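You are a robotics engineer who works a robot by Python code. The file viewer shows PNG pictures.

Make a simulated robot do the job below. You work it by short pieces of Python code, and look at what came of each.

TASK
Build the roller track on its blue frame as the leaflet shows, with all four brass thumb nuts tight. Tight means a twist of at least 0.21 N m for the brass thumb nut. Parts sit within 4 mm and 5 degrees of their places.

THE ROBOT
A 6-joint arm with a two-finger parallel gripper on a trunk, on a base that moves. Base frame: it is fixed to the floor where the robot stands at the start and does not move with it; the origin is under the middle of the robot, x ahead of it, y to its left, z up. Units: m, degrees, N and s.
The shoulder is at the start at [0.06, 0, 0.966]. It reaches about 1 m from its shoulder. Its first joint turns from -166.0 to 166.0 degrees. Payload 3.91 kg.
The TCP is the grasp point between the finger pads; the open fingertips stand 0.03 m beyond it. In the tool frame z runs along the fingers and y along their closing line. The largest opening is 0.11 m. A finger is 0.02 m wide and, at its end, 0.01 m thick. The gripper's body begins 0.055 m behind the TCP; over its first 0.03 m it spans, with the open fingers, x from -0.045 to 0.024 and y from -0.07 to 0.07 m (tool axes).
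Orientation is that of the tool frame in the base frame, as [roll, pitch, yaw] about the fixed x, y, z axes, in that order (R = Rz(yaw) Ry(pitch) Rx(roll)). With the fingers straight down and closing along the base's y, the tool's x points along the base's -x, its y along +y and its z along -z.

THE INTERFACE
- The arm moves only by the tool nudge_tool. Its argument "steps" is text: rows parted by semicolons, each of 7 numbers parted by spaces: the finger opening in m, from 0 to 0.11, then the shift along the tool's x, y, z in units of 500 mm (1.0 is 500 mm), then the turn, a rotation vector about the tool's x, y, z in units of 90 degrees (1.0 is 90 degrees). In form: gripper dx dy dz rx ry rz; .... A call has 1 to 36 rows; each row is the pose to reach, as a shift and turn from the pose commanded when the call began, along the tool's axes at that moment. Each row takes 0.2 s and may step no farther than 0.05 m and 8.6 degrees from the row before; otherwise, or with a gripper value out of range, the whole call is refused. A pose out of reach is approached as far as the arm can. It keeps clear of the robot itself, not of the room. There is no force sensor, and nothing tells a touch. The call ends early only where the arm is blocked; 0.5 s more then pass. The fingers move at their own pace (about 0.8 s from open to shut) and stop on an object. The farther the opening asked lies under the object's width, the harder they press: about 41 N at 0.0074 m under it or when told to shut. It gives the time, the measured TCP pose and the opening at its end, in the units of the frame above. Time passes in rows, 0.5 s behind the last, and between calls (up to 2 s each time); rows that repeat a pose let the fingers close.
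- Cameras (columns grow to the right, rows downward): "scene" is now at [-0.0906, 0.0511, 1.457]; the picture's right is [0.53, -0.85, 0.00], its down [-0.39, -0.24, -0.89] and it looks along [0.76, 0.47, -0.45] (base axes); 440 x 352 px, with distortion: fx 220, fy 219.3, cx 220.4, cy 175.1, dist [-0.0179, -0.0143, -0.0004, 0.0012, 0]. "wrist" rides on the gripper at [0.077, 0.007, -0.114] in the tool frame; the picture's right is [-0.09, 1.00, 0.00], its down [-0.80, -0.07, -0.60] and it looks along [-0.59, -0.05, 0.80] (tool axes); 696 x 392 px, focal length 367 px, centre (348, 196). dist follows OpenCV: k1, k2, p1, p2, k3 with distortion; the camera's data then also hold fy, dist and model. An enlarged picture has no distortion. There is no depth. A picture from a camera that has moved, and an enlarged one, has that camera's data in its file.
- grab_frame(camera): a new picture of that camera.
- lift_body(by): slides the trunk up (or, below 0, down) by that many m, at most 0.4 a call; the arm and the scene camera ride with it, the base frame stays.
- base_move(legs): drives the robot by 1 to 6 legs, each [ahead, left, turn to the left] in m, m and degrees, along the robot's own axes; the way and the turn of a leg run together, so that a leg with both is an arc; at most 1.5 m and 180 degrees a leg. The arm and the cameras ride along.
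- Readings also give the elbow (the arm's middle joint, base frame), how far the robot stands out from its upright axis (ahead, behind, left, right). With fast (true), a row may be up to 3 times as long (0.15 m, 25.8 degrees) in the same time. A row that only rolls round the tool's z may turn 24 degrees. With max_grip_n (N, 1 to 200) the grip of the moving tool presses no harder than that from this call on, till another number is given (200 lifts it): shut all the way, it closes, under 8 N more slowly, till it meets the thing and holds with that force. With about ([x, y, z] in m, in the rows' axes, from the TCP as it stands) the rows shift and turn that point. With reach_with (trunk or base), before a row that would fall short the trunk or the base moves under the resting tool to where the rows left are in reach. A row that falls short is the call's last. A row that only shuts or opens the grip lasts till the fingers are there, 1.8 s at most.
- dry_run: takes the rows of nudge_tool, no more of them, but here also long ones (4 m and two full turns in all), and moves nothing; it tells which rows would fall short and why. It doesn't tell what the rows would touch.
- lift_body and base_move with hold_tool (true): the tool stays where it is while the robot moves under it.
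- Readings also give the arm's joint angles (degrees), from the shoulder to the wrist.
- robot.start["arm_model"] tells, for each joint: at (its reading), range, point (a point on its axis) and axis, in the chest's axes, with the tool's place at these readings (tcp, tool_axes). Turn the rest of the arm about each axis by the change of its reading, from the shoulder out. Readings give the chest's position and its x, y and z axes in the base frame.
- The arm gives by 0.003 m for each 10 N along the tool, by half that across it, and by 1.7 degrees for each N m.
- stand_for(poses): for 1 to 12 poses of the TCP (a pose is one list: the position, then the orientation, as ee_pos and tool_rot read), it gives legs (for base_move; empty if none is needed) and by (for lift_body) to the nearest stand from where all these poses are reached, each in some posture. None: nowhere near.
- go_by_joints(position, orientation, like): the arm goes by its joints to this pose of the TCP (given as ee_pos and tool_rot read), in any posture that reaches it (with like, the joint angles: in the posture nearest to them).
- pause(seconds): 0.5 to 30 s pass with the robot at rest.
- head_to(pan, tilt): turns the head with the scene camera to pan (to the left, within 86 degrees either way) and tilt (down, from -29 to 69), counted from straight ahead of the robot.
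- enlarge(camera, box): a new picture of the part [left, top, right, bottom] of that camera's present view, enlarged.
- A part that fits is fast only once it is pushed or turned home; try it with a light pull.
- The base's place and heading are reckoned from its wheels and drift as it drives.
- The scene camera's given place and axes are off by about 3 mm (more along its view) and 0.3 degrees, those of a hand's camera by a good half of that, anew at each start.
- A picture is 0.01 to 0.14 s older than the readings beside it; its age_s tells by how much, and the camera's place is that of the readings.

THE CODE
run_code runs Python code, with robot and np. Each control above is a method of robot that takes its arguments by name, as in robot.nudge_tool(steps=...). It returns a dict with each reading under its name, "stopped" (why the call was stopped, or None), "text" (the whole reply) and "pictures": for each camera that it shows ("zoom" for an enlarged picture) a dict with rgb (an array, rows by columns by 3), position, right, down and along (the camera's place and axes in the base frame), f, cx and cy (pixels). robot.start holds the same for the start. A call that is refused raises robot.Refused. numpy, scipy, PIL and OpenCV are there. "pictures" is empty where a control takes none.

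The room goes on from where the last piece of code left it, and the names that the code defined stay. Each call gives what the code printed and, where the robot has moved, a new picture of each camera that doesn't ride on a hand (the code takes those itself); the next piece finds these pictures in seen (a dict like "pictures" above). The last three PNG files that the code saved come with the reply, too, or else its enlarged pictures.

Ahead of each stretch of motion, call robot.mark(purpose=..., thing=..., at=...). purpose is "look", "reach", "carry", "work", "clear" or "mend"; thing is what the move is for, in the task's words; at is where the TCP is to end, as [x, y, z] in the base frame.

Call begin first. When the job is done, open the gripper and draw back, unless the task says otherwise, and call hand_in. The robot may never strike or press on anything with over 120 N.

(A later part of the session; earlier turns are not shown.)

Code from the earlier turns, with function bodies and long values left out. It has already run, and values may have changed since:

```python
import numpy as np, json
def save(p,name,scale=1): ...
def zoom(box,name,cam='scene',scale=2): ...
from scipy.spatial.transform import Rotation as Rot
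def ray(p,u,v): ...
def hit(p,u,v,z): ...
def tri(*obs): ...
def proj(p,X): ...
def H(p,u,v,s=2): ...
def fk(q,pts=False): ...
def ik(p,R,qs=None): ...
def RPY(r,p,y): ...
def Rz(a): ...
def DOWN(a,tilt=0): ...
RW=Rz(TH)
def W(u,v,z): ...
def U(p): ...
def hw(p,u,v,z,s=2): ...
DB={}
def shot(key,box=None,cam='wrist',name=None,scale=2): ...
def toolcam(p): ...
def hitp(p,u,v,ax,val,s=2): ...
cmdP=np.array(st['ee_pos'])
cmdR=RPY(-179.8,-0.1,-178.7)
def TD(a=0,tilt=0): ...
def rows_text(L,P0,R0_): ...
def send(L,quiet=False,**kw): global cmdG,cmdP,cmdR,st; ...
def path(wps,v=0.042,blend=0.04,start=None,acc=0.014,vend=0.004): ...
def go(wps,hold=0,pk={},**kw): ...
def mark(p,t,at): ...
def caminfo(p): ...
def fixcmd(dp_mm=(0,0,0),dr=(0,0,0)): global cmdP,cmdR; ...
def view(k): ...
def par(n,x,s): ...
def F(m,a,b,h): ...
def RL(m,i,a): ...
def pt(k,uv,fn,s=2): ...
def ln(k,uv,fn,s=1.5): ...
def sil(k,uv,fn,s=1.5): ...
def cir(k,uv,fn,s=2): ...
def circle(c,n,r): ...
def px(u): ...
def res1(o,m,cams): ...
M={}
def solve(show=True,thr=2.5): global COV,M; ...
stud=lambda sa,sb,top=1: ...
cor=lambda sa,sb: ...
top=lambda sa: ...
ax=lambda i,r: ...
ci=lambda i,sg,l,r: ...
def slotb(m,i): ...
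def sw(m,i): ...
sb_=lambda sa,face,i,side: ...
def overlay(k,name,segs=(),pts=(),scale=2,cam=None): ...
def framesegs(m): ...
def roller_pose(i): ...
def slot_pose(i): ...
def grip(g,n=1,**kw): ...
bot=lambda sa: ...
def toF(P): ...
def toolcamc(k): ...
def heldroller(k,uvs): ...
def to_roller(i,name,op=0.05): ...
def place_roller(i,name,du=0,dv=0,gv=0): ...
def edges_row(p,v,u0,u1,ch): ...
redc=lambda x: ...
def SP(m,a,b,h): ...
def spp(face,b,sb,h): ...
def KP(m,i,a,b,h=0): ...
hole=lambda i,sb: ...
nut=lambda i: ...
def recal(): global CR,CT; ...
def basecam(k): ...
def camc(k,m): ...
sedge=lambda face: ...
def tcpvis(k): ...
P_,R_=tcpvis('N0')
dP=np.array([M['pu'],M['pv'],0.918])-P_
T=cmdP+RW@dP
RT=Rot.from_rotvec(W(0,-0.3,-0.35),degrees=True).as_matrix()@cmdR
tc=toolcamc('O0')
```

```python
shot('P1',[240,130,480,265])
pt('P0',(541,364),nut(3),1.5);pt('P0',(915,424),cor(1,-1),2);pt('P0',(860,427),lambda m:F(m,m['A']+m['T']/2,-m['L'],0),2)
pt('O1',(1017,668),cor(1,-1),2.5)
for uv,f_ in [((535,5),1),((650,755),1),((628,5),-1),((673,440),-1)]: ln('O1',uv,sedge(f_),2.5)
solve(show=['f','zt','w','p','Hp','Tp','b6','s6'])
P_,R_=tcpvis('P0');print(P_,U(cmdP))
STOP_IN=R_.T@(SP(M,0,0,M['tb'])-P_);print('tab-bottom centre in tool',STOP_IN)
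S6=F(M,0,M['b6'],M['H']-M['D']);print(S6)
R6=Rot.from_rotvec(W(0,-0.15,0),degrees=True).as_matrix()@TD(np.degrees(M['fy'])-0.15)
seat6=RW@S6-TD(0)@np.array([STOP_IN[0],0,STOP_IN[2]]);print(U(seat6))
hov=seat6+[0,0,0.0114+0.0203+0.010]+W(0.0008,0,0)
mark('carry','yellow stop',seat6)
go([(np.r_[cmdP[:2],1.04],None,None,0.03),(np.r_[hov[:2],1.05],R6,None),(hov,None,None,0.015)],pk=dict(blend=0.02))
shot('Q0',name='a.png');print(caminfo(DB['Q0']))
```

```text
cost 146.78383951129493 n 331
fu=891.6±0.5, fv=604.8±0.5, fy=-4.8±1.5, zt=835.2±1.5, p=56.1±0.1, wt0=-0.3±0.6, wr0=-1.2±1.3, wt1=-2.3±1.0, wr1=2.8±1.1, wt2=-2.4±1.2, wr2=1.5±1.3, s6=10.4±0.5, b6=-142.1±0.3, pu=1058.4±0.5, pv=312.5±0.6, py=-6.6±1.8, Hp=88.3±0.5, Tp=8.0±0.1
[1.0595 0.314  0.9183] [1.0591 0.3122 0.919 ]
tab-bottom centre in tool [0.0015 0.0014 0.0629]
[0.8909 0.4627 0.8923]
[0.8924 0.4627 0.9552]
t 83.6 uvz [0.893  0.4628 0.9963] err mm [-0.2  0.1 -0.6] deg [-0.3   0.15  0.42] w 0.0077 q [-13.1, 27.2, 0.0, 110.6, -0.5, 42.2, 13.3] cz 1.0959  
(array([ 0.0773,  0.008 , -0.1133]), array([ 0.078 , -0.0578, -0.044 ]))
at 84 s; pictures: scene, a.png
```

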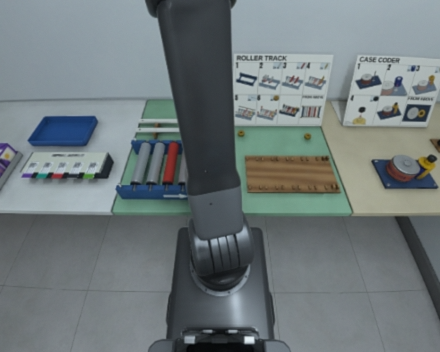

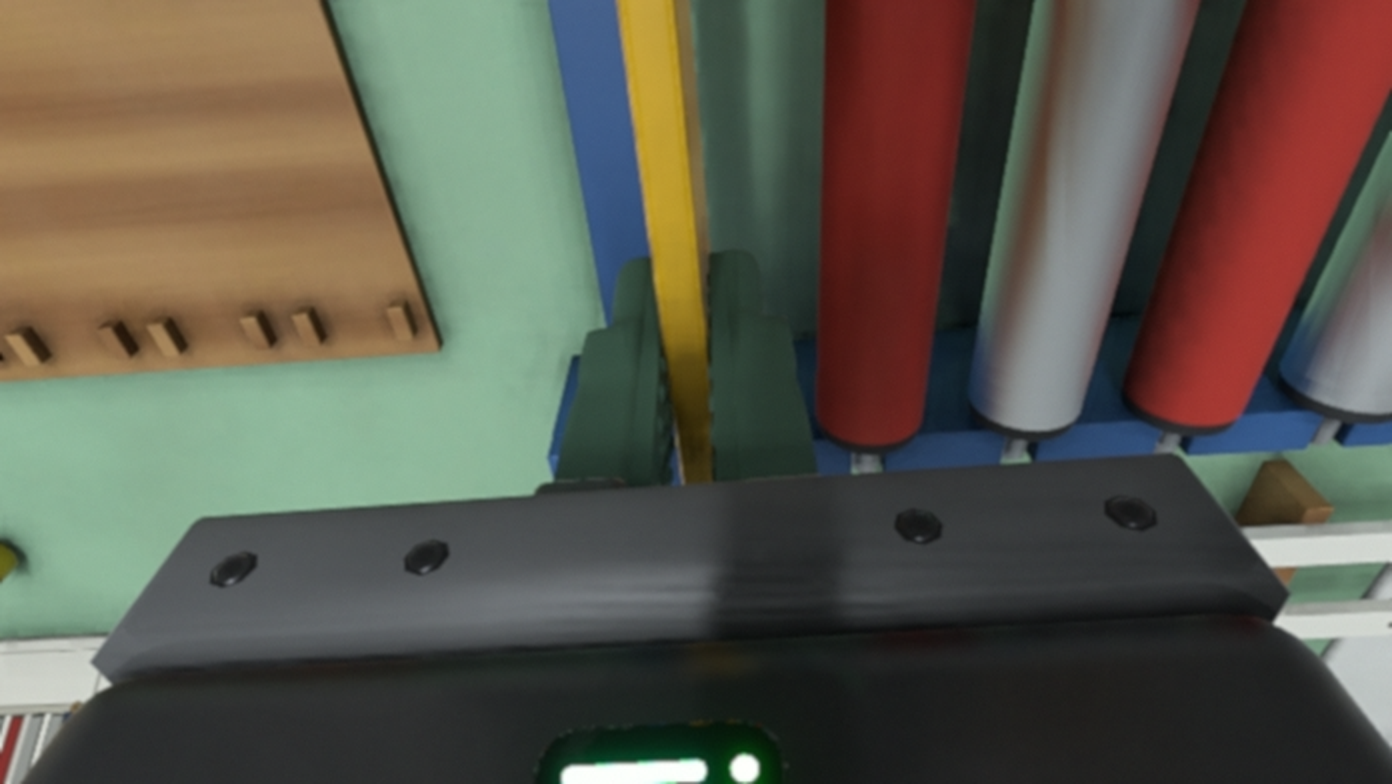

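```python
shot('Q1',[200,120,420,244],name='a.png');shot('Q2',[476,140,696,264],name='b.png');shot('Q3',[230,0,450,124],name='c.png')
```

```text
at 84 s; pictures: a.png, b.png, c.png
```

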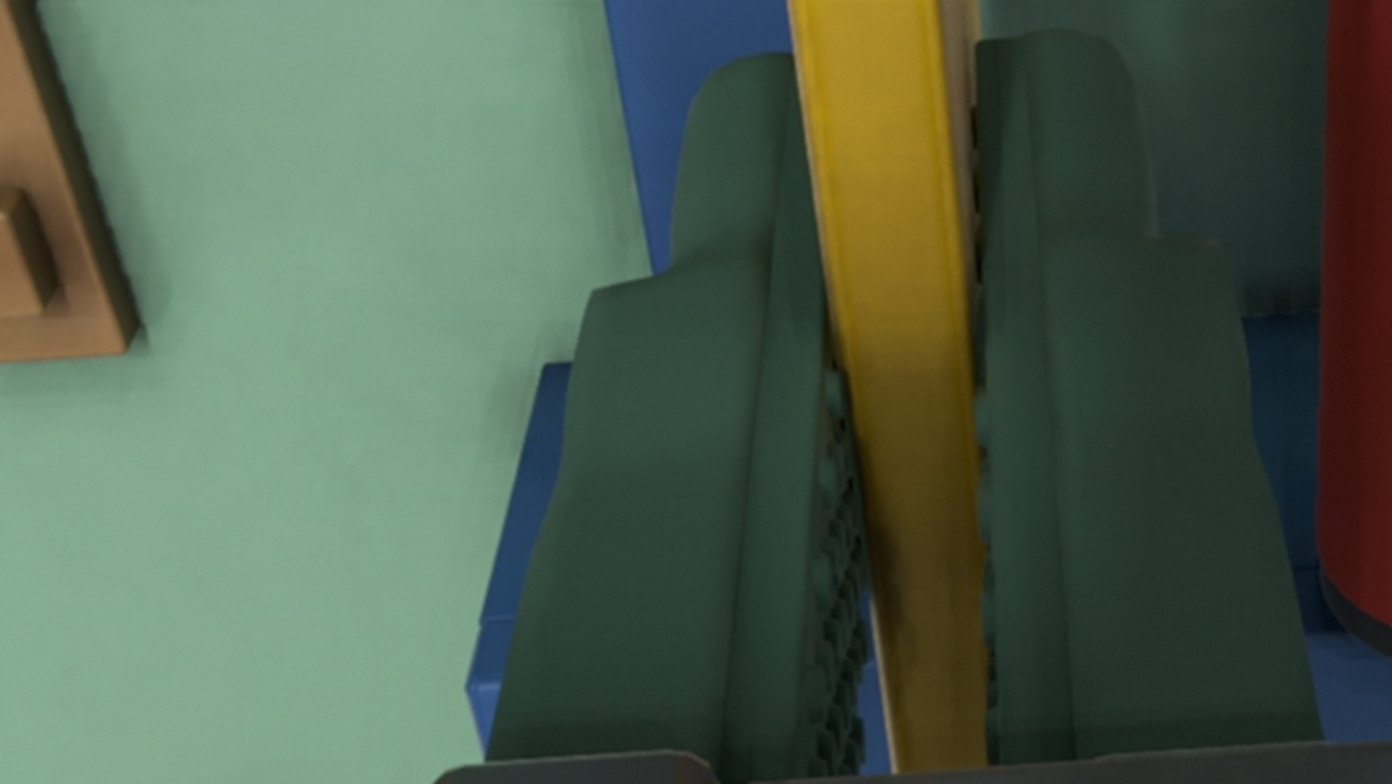

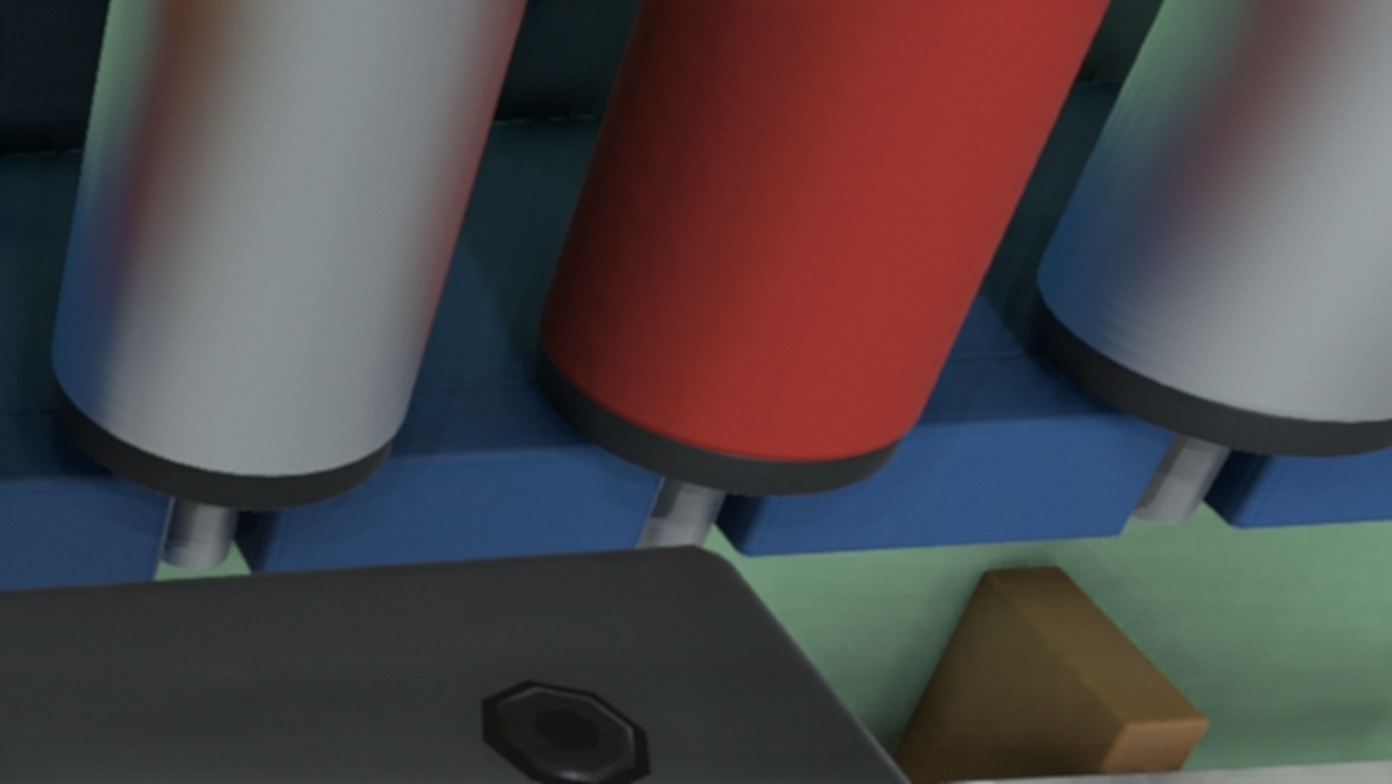

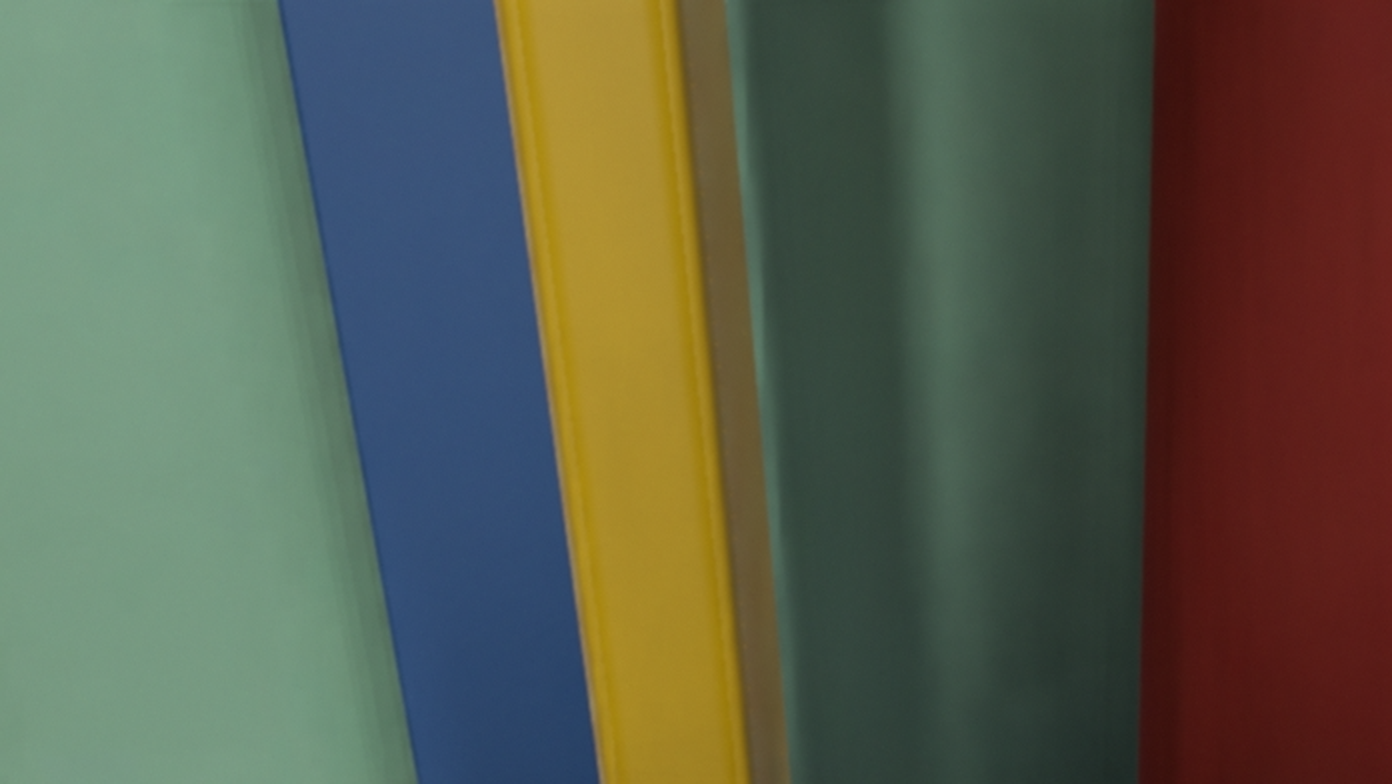

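```python
par('bc',0.1835,.01);par('hc',0.01,.005);par('bi',0.159,.01)
xb=lambda b,sg=-1,top=1:(lambda m:(F(m,-.1,sg*m[b],top*m['hc']),F(m,.1,sg*m[b],top*m['hc'])))
for k,uv,b,t in [('C1',(187,260),'bc',1),('C1',(189,780),'bc',1),('C2',(371,10),'bc',1),('C1',(357,240),'bi',1),('C1',(334,780),'bi',1),('C2',(608,10),'bi',1),('B1',(520,238),'bc',1),('B1',(770,780),'bc',1),('B1',(710,218),'bi',0),('B1',(944,780),'bi',0),
  ('Q3',(277,5),'bc',1),('Q3',(416,780),'bc',1),('Q1',(652,270),'bc',1),('N3',(560,302),'bi',1),('N3',(1140,263),'bi',1),('N3',(510,187),'bc',0),('N3',(1170,139),'bc',0)]: ln(k,uv,xb(b,-1,t),2.5)
pt('Q1',(545,364),cor(1,-1),2.5);pt('Q1',(480,623),lambda m:F(m,m['A']-m['T']/2,-m['L'],m['H']-m['D']),3);ln('Q1',(1280,314),bot(1),2);ln('Q2',(40,153),bot(1),2);ln('Q2',(545,120),bot(1),2)
ln('Q2',(800,553),top(1));ln('Q2',(1100,536),top(1));ln('Q2',(1350,523),top(1));pt('Q2',(1231,528),lambda m:F(m,m['A']+m['T']/2,slotb(m,2)+m['s']/2,m['H']),4);pt('Q2',(746,555),lambda m:F(m,m['A']+m['T']/2,slotb(m,3)+m['s']/2,m['H']),4)
solve(show=['f','zt','w','b','hc'])
def heldplate(k_top,k_bot):
    # plate centre plane in the tool frame: y = y0 + yaw*x + roll*z
    ztop=STOP_IN[2]-(M['Hp']-M['tb']);zb=STOP_IN[2]+M['tb']
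    for k,uv,z,sg in k_top+k_bot:
        X=hitp(toolcamc(k),uv[0]+.5,uv[1]+.5,2,ztop+.0004 if z=='t' else zb);print(k,uv,(X*1000).round(2),'centre y',round((X[1]-sg*0.004)*1000,2))
heldplate([('Q3',(494,5),'t',-1),('Q3',(597,780),'t',-1),('Q1',(891,770),'t',-1),('Q3',(679,5),'t',1),('Q3',(750,780),'t',1)],[('Q3',(724,5),'b',1),('Q3',(789,780),'b',1)])
P_,R_=tcpvis('Q0');print(toF(P_),toF(U(cmdP)),Rot.from_matrix(R_@(RW.T@TD(np.degrees(M['fy']))).T).as_rotvec(degrees=True))
for sx in (1,0,-1): print(toF(P_+R_@np.array([STOP_IN[0]+sx*0.11,0,STOP_IN[2]])),M['b6'],M['H']-M['D'])
```

```text
cost 161.25351102323287 n 362
fu=891.4±0.5, fv=604.8±0.5, fy=-5.1±1.4, zt=835.0±1.5, wt0=-0.0±0.6, wr0=-1.2±1.2, wt1=-2.5±1.0, wr1=2.6±1.0, wt2=-2.5±1.1, wr2=1.4±1.2, b6=-142.1±0.3, bc=184.9±0.3, hc=10.6±0.6, bi=155.1±0.3
Q3 (494, 5) [65.28 -4.03 -4.79] centre y -0.03
Q3 (597, 780) [29.62 -4.15 -4.79] centre y -0.15
Q1 (891, 770) [-23.3   -4.    -4.79] centre y -0.0
Q3 (679, 5) [64.59  3.75 -4.79] centre y -0.25
Q3 (750, 780) [28.92  3.68 -4.79] centre y -0.32
Q3 (724, 5) [51.36  4.02 83.12] centre y 0.02
Q3 (789, 780) [-12.88   4.07  83.12] centre y 0.07
[ 0.0026 -0.1413  0.161 ] [ 0.0026 -0.1421  0.1619] [-0.3266 -0.0544  0.3462]
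[-0.1088 -0.1423  0.098 ] -0.14211601462306236 0.057303370227649746
[ 0.0012 -0.1417  0.0981] -0.14211601462306236 0.057303370227649746
[ 0.1112 -0.141   0.0982] -0.14211601462306236 0.057303370227649746
at 84 s; pictures: none, as the robot has not moved
```

```python
T=cmdP+W(-0.0012,-0.0005,-0.025);RT=Rot.from_rotvec(W(0.2,0,-0.35),degrees=True).as_matrix()@cmdR
mark('carry','yellow stop',T-[0,0,0.016])
go([(T+[0,0,0.018],RT,None,0.008),(T,None,None,0.008)],pk=dict(blend=0.003))
shot('R1',[200,120,420,244],name='a.png');shot('R2',[476,160,696,284],name='b.png');shot('R3',[230,0,450,124],name='c.png')
```

```text
t 84.8 uvz [0.8925 0.4618 0.972 ] err mm [ 0.5 -0.4  0.1] deg [-0.5   0.15  0.47] w 0.0077 q [-12.9, 30.5, 0.0, 111.7, -0.5, 37.8, 13.6] cz 1.0959
at 85 s; pictures: scene, a.png, b.png, c.png
```

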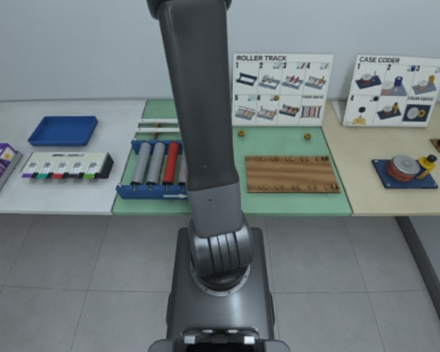

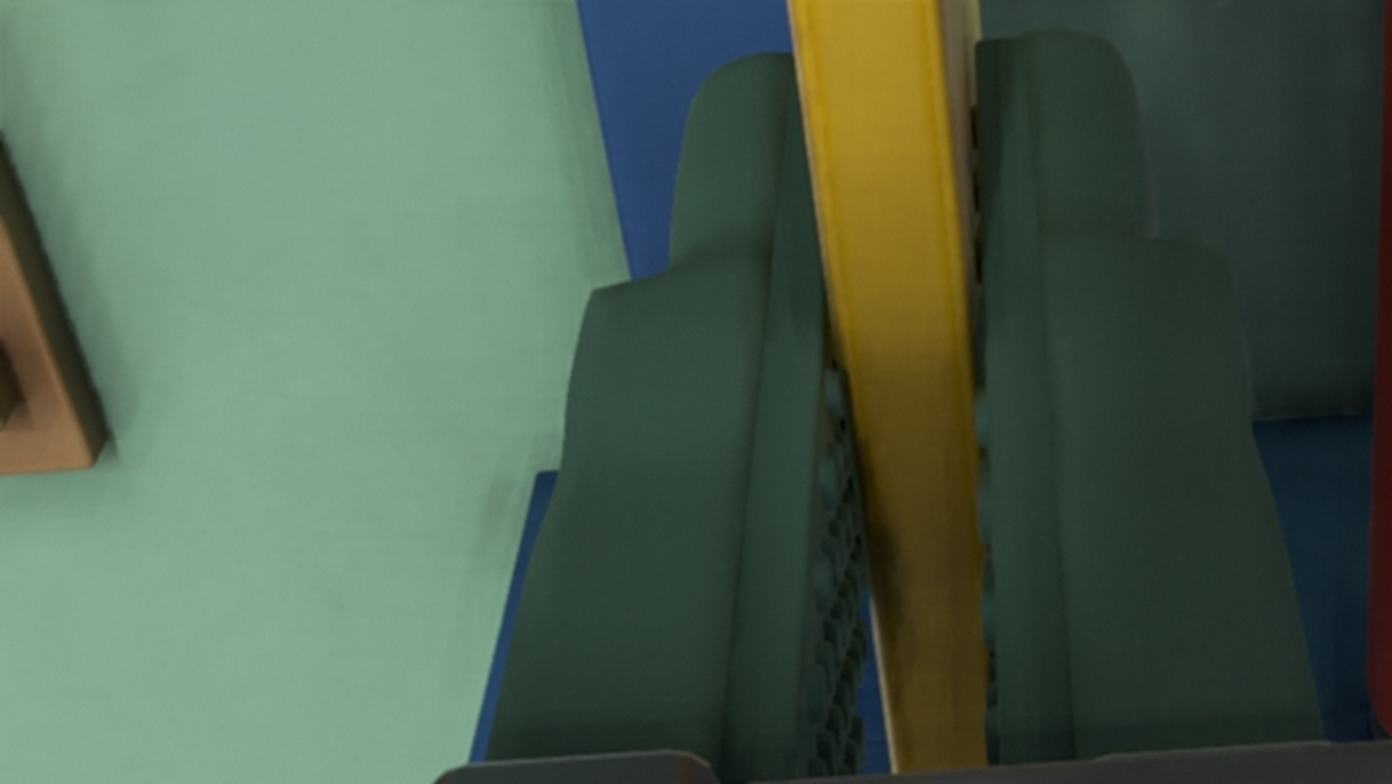

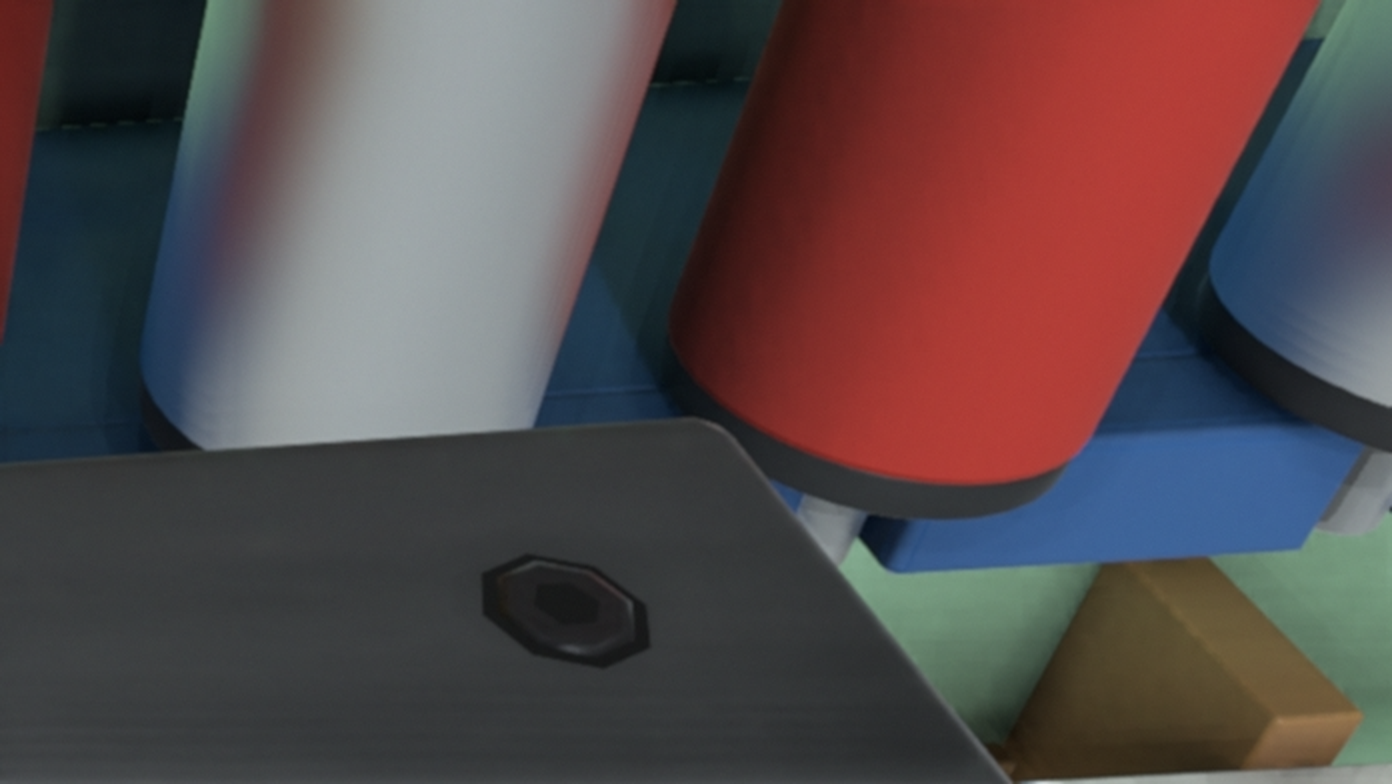

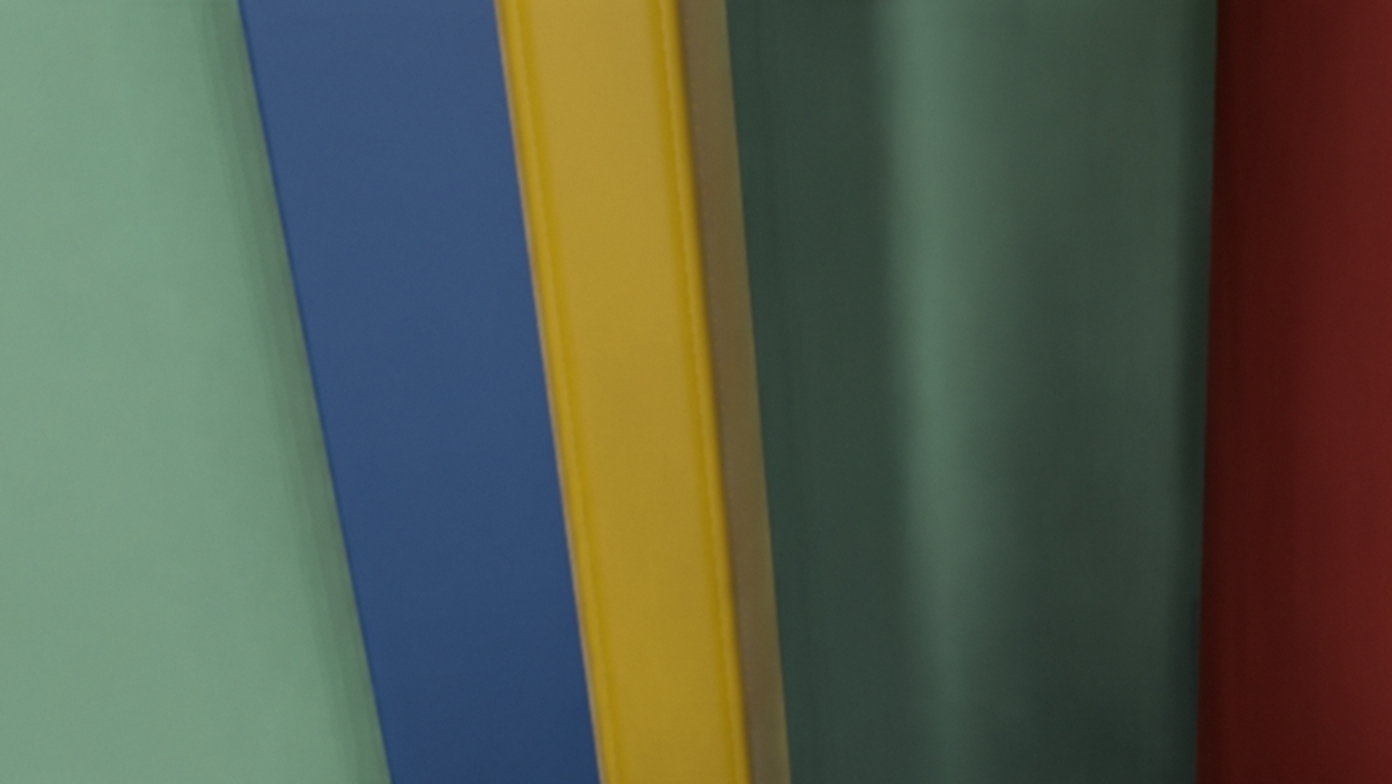

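```python
for k,uv in [('R3',(237,5)),('R3',(388,780)),('R1',(631,275))]: ln(k,uv,xb('bc'),2.5)
pt('R1',(538,472),cor(1,-1),2.5);ln('R1',(1310,417),bot(1),2);ln('R2',(100,125),bot(1),2);ln('R2',(700,82),bot(1),2);ln('R2',(950,570),top(1));ln('R2',(1280,549),top(1));pt('R2',(891,573),lambda m:F(m,m['A']+m['T']/2,slotb(m,3)+m['s']/2,m['H']),4)
solve(show=['f','zt','w'])
P_,R_=tcpvis('R1');print(toF(P_),toF(U(cmdP)),Rot.from_matrix(R_@(RW.T@TD(np.degrees(M['fy']))).T).as_rotvec(degrees=True))
for sx in (1,0,-1): print(toF(P_+R_@np.array([STOP_IN[0]+sx*0.11,0,STOP_IN[2]])),M['b6'],M['H']-M['D'])
```

```text
cost 164.562819764538 n 374
fu=891.4±0.5, fv=604.9±0.5, fy=-5.1±1.4, zt=835.0±1.5, wt0=0.0±0.6, wr0=-1.2±1.2, wt1=-2.5±1.0, wr1=2.5±1.0, wt2=-2.5±1.1, wr2=1.6±1.2
[ 0.0021 -0.1429  0.1361] [ 0.0014 -0.1427  0.1369] [-0.3131 -0.0175 -0.1075]
[-0.1093 -0.143   0.0732] -0.14210552628045878 0.057304632966239964
[ 0.0007 -0.1432  0.0732] -0.14210552628045878 0.057304632966239964
[ 0.1107 -0.1434  0.0733] -0.14210552628045878 0.057304632966239964
at 85 s; pictures: none, as the robot has not moved
```

```python
T=cmdP+W(-0.0005,0.0011,-0.0168)
mark('carry','yellow stop',T)
go([(T+[0,0,0.0155],None,None,0.002),(T,None,None,0.004)],pk=dict(blend=0.001))
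shot('T0',name='a.png');shot('T3',[230,0,450,124],name='c.png')
```

```text
t 86.0 uvz [0.8904 0.464  0.9564] err mm [-1.1  0.7  1.3] deg [-0.5   0.15  0.47] w 0.0077 q [-13.2, 32.7, 0.0, 112.3, -0.6, 35.0, 14.0] cz 1.0959
at 86 s; pictures: scene, a.png, c.png
```

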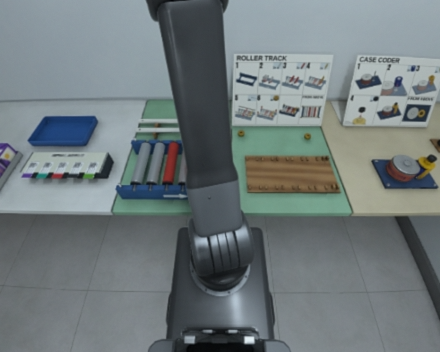

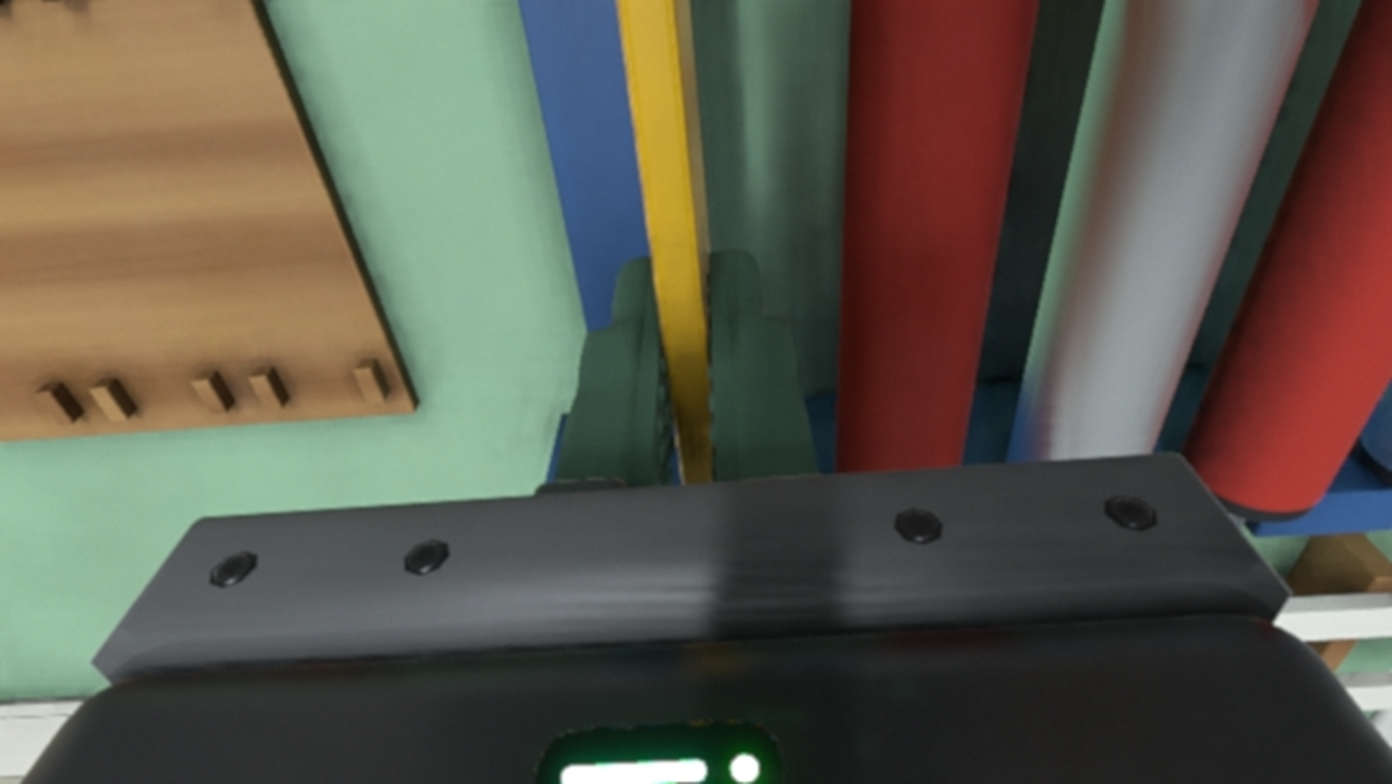

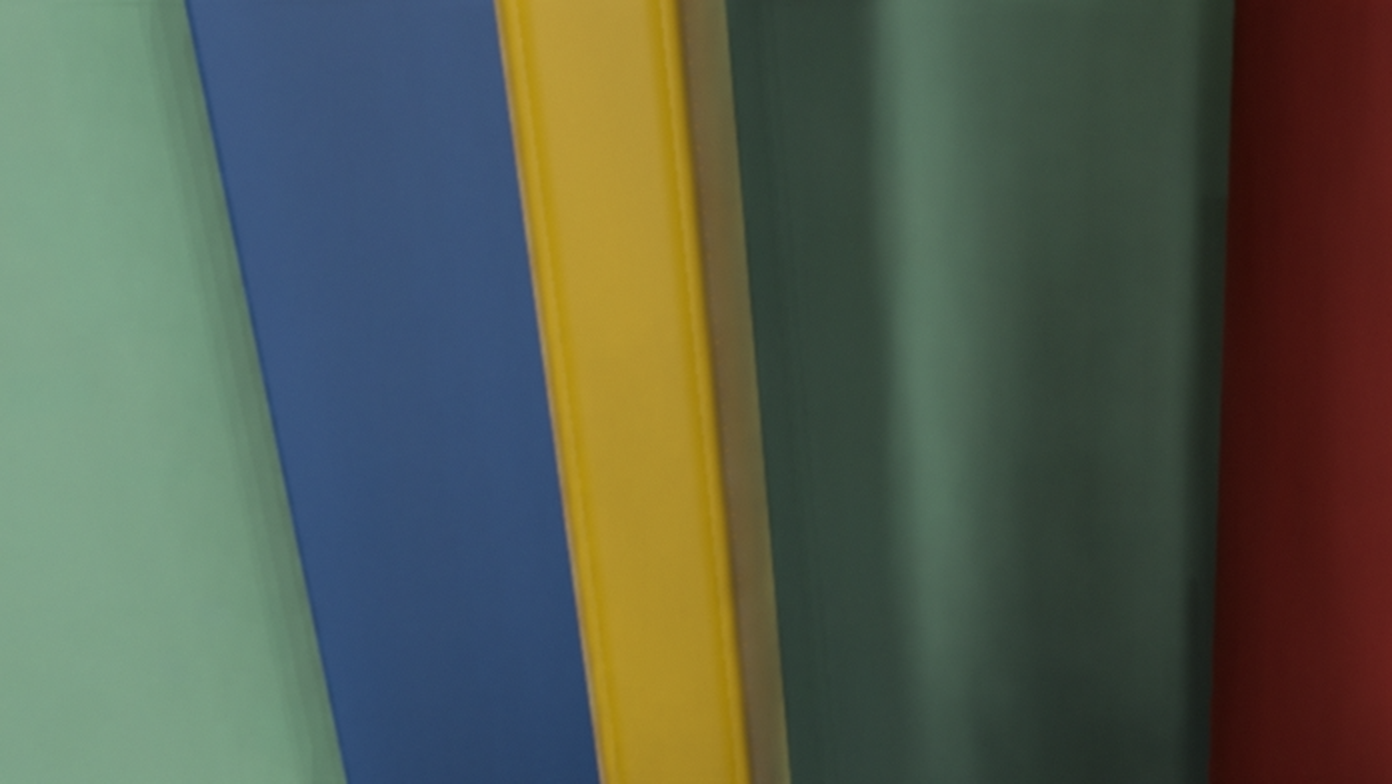

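```python
mark('clear','yellow stop',np.r_[cmdP[:2],1.02]);grip(0.034,quiet=True)
GK=W(M['ku0'],M['kv0'],0.9005);RK=Rot.from_rotvec(W(0,-0.25,-0.35),degrees=True).as_matrix()@TD(90+np.degrees(M['ky0']))
mark('reach','strip',GK)
go([(np.r_[cmdP[:2],1.02],None,0.034,0.02),(np.r_[GK[:2],1.02],RK,0.038),(GK+[0,0,0.03],None,0.038,0.022)],pk=dict(blend=0.02))
shot('V0',name='a.png');print(caminfo(DB['V0']))
p=shot('S15a',[190,110,270,205],'scene','b.png');p['view']='S15'
```

```text
t 92.1 uvz [1.1002 0.6203 0.9289] err mm [-1.4  1.9 -1.6] deg [-0.3   0.25  0.12] w 0.0377 q [-23.2, 55.3, 0.0, 69.5, -0.4, 55.2, -66.2] cz 1.095  
(array([ 0.0774,  0.0078, -0.1138]), array([-0.0322,  0.0543, -0.0758]))
at 92 s; pictures: scene, a.png, b.png
```

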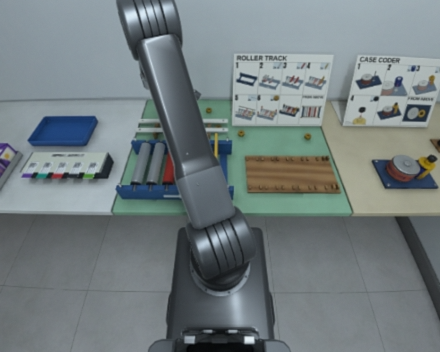

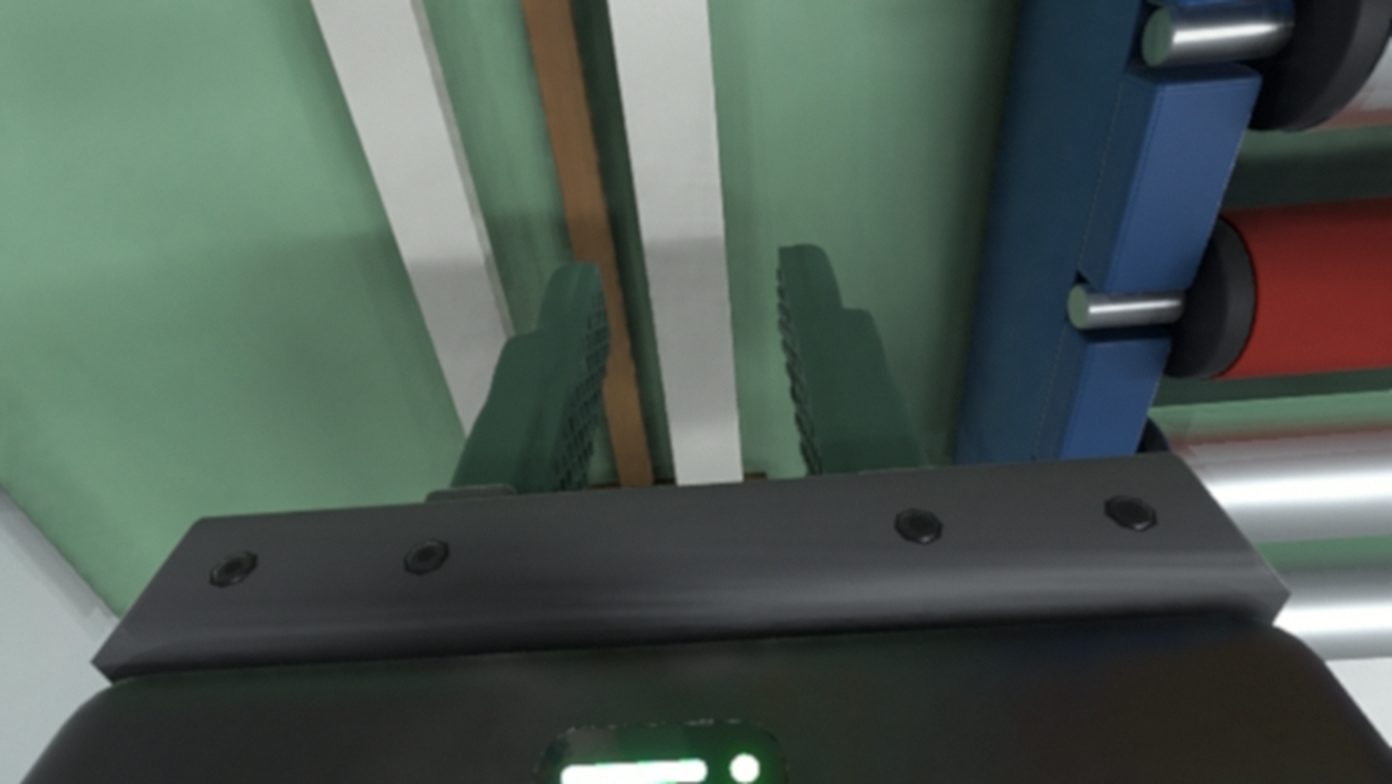

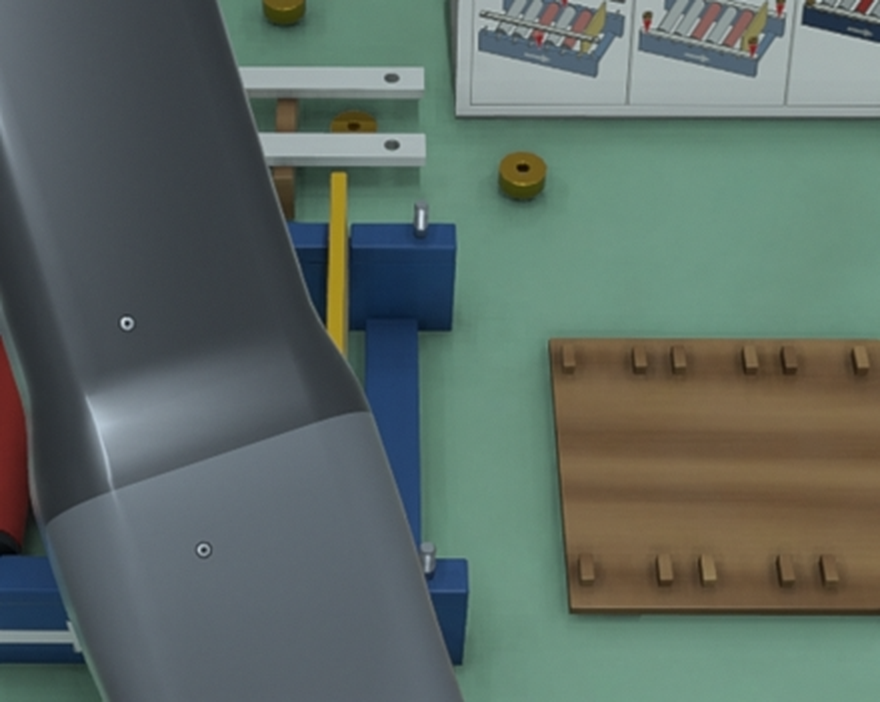

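```python
shot('V1',[140,0,420,157],name='a.png');shot('V2',[440,0,696,240],name='b.png');shot('V3',[220,110,460,245],name='c.png')
pt('S15a',(421,206),stud(1,-1),1.5);pt('S15a',(428,549),stud(-1,-1),1.5);pt('S15a',(392,146),hole(0,-1),1.5);pt('S15a',(391,78),hole(1,-1),1.5);pt('S15a',(522,168),nut(3),1.5);pt('S15a',(451,330),cor(1,-1),2.5)
solve(show=['f','zt'])
print('stop top back',toF(hit(camc('S15a',M),*px((339,173)),M['zt']+M['H']-M['D']+M['Hp']-M['tb'])),M['Wp'],M['b6'])
```

```text
cost 165.68829939145178 n 386
fu=891.4±0.5, fv=604.9±0.5, fy=-5.1±1.4, zt=835.0±1.5
stop top back [ 0.0994 -0.1418  0.1253] 0.09781018423066387 -0.14210533861763425
at 92 s; pictures: a.png, b.png, c.png
```

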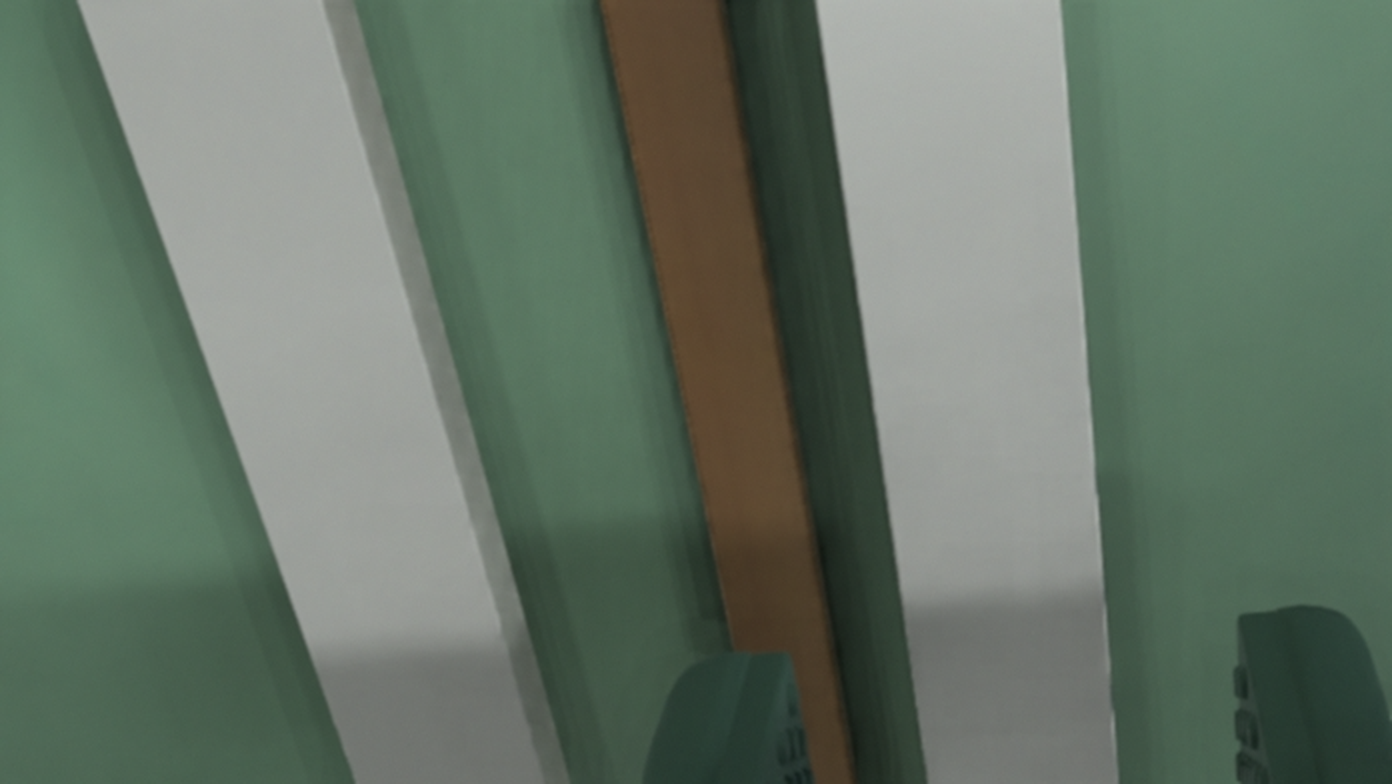

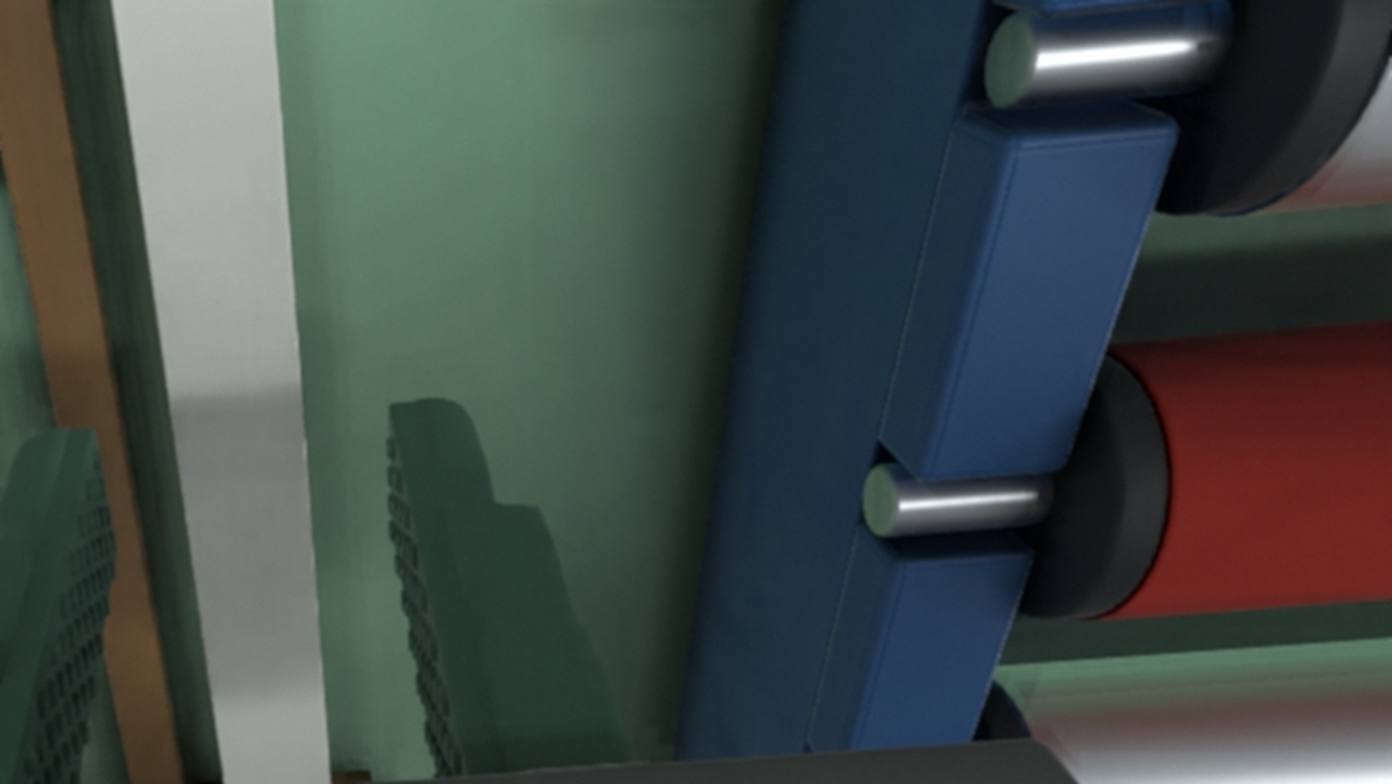

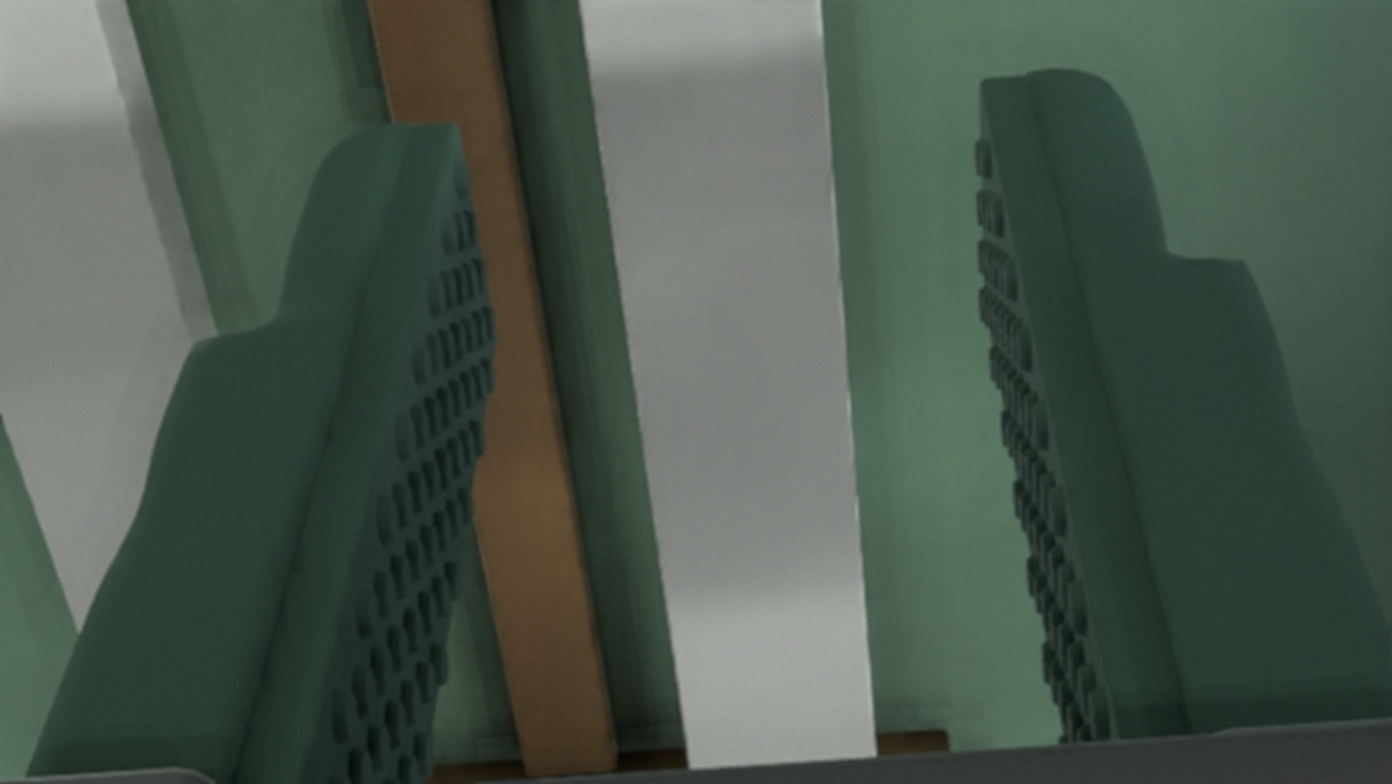

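```python
par('Wk',0.0193,.002);par('Tk',0.0075,.002)
ke=lambda i,face,low=0:(lambda m:(KP(m,i,face*m['Wk']/2,-.1,-low*m['Tk']),KP(m,i,face*m['Wk']/2,.1,-low*m['Tk'])))
for k,uv,a in [('V1',(78,5),(1,1)),('V1',(356,780),(1,1)),('V1',(322,5),(1,-1)),('V1',(545,780),(1,-1)),('V1',(355,5),(1,-1,1)),('V1',(571,780),(1,-1,1)),('V1',(816,5),(0,1)),('V1',(1061,5),(0,-1)),('V3',(580,5),(0,1)),('V3',(689,765),(0,1)),('V3',(822,5),(0,-1)),('V3',(876,752),(0,-1)),('N2',(330,470),(0,1)),('N2',(388,778),(0,1)),('N2',(513,770),(0,-1)),('N2',(525,770),(0,-1,1))]: ln(k,uv,ke(*a),1.5)
tin=lambda sa:(lambda m:(F(m,sa*m['A']-m['T']/2+0.0003,-.2,m['H']-0.0003),F(m,sa*m['A']-m['T']/2+0.0003,.2,m['H']-0.0003)))
seam=lambda sa,face:(lambda m:(F(m,sa*m['A']+face*m['T']/2,-.2,m['H']-m['D']),F(m,sa*m['A']+face*m['T']/2,.2,m['H']-m['D'])))
for uv in [(1170,150),(1072,450),(1020,600),(977,738)]: ln('V2',uv,tin(1),2)
for uv in [(942,160),(888,405),(848,560),(812,730)]: ln('V2',uv,seam(1,1),2)
ln('V2',(1000,476),lambda m:(F(m,0,slotb(m,3)-m['s']/2-0.0003,m['H']-0.0003),F(m,.2,slotb(m,3)-m['s']/2-0.0003,m['H']-0.0003)),2)
solve(show=['f','zt','w','k','Wk','Tk'])
P_,R_=tcpvis('V0');print(P_,U(cmdP),Rot.from_matrix(R_@(RW.T@TD(90+np.degrees(M['ky0']))).T).as_rotvec(degrees=True))
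t=toolcamc('V3');print(hitp(t,457.5,124.5,1,-0.01885-.0008),hitp(t,982.5,80.5,1,0.01885+.0008))
print('strip centre in tool',R_.T@(KP(M,0,0,0)-P_))
```

```text
cost 199.1792083125324 n 411
big ('N2', 'l', (513, 770)) [5.3]
big ('V2', 'l', (977, 738)) [-5.7]
fu=891.4±0.4, fv=604.8±0.4, fy=-4.7±1.2, zt=834.8±1.4, wt0=0.0±0.5, wr0=-0.3±1.2, wt1=-2.3±0.9, wr1=2.4±0.9, wt2=-2.2±1.1, wr2=1.4±1.1, ku0=1101.4±0.4, kv0=618.4±0.4, ky0=-5.0±1.5, ku1=1161.3±0.4, kv1=618.2±0.5, ky1=-4.0±1.7, kz=877.1±1.5, Wk=19.8±0.1, Tk=7.8±0.4
[1.0999 0.62   0.9289] [1.1015 0.6184 0.9305] [-0.3629  0.0074 -0.2287]
[ 0.0098 -0.0196  0.0315] [0.0113 0.0196 0.0286]
strip centre in tool [ 0.0013 -0.0015  0.0519]
at 92 s; pictures: none, as the robot has not moved
```

```python
T=cmdP+W(0.0013,-0.0016,-0.0292);RT=Rot.from_rotvec(W(0.3,0,0.2),degrees=True).as_matrix()@cmdR
mark('reach','strip',T)
go([(T,RT,0.034,0.012)])
shot('W1',[140,0,420,157],name='a.png');shot('W2',[440,0,696,240],name='b.png');shot('W3',[220,110,460,245],name='c.png')
```

```text
t 93.4 uvz [1.1021 0.6158 0.8996] err mm [-0.7 -1.  -1.7] deg [-0.3   0.05 -0.18] w 0.0333 q [-22.9, 57.9, 0.0, 70.1, -0.1, 51.6, -66.7] cz 1.095
at 93 s; pictures: scene, a.png, b.png, c.png
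```

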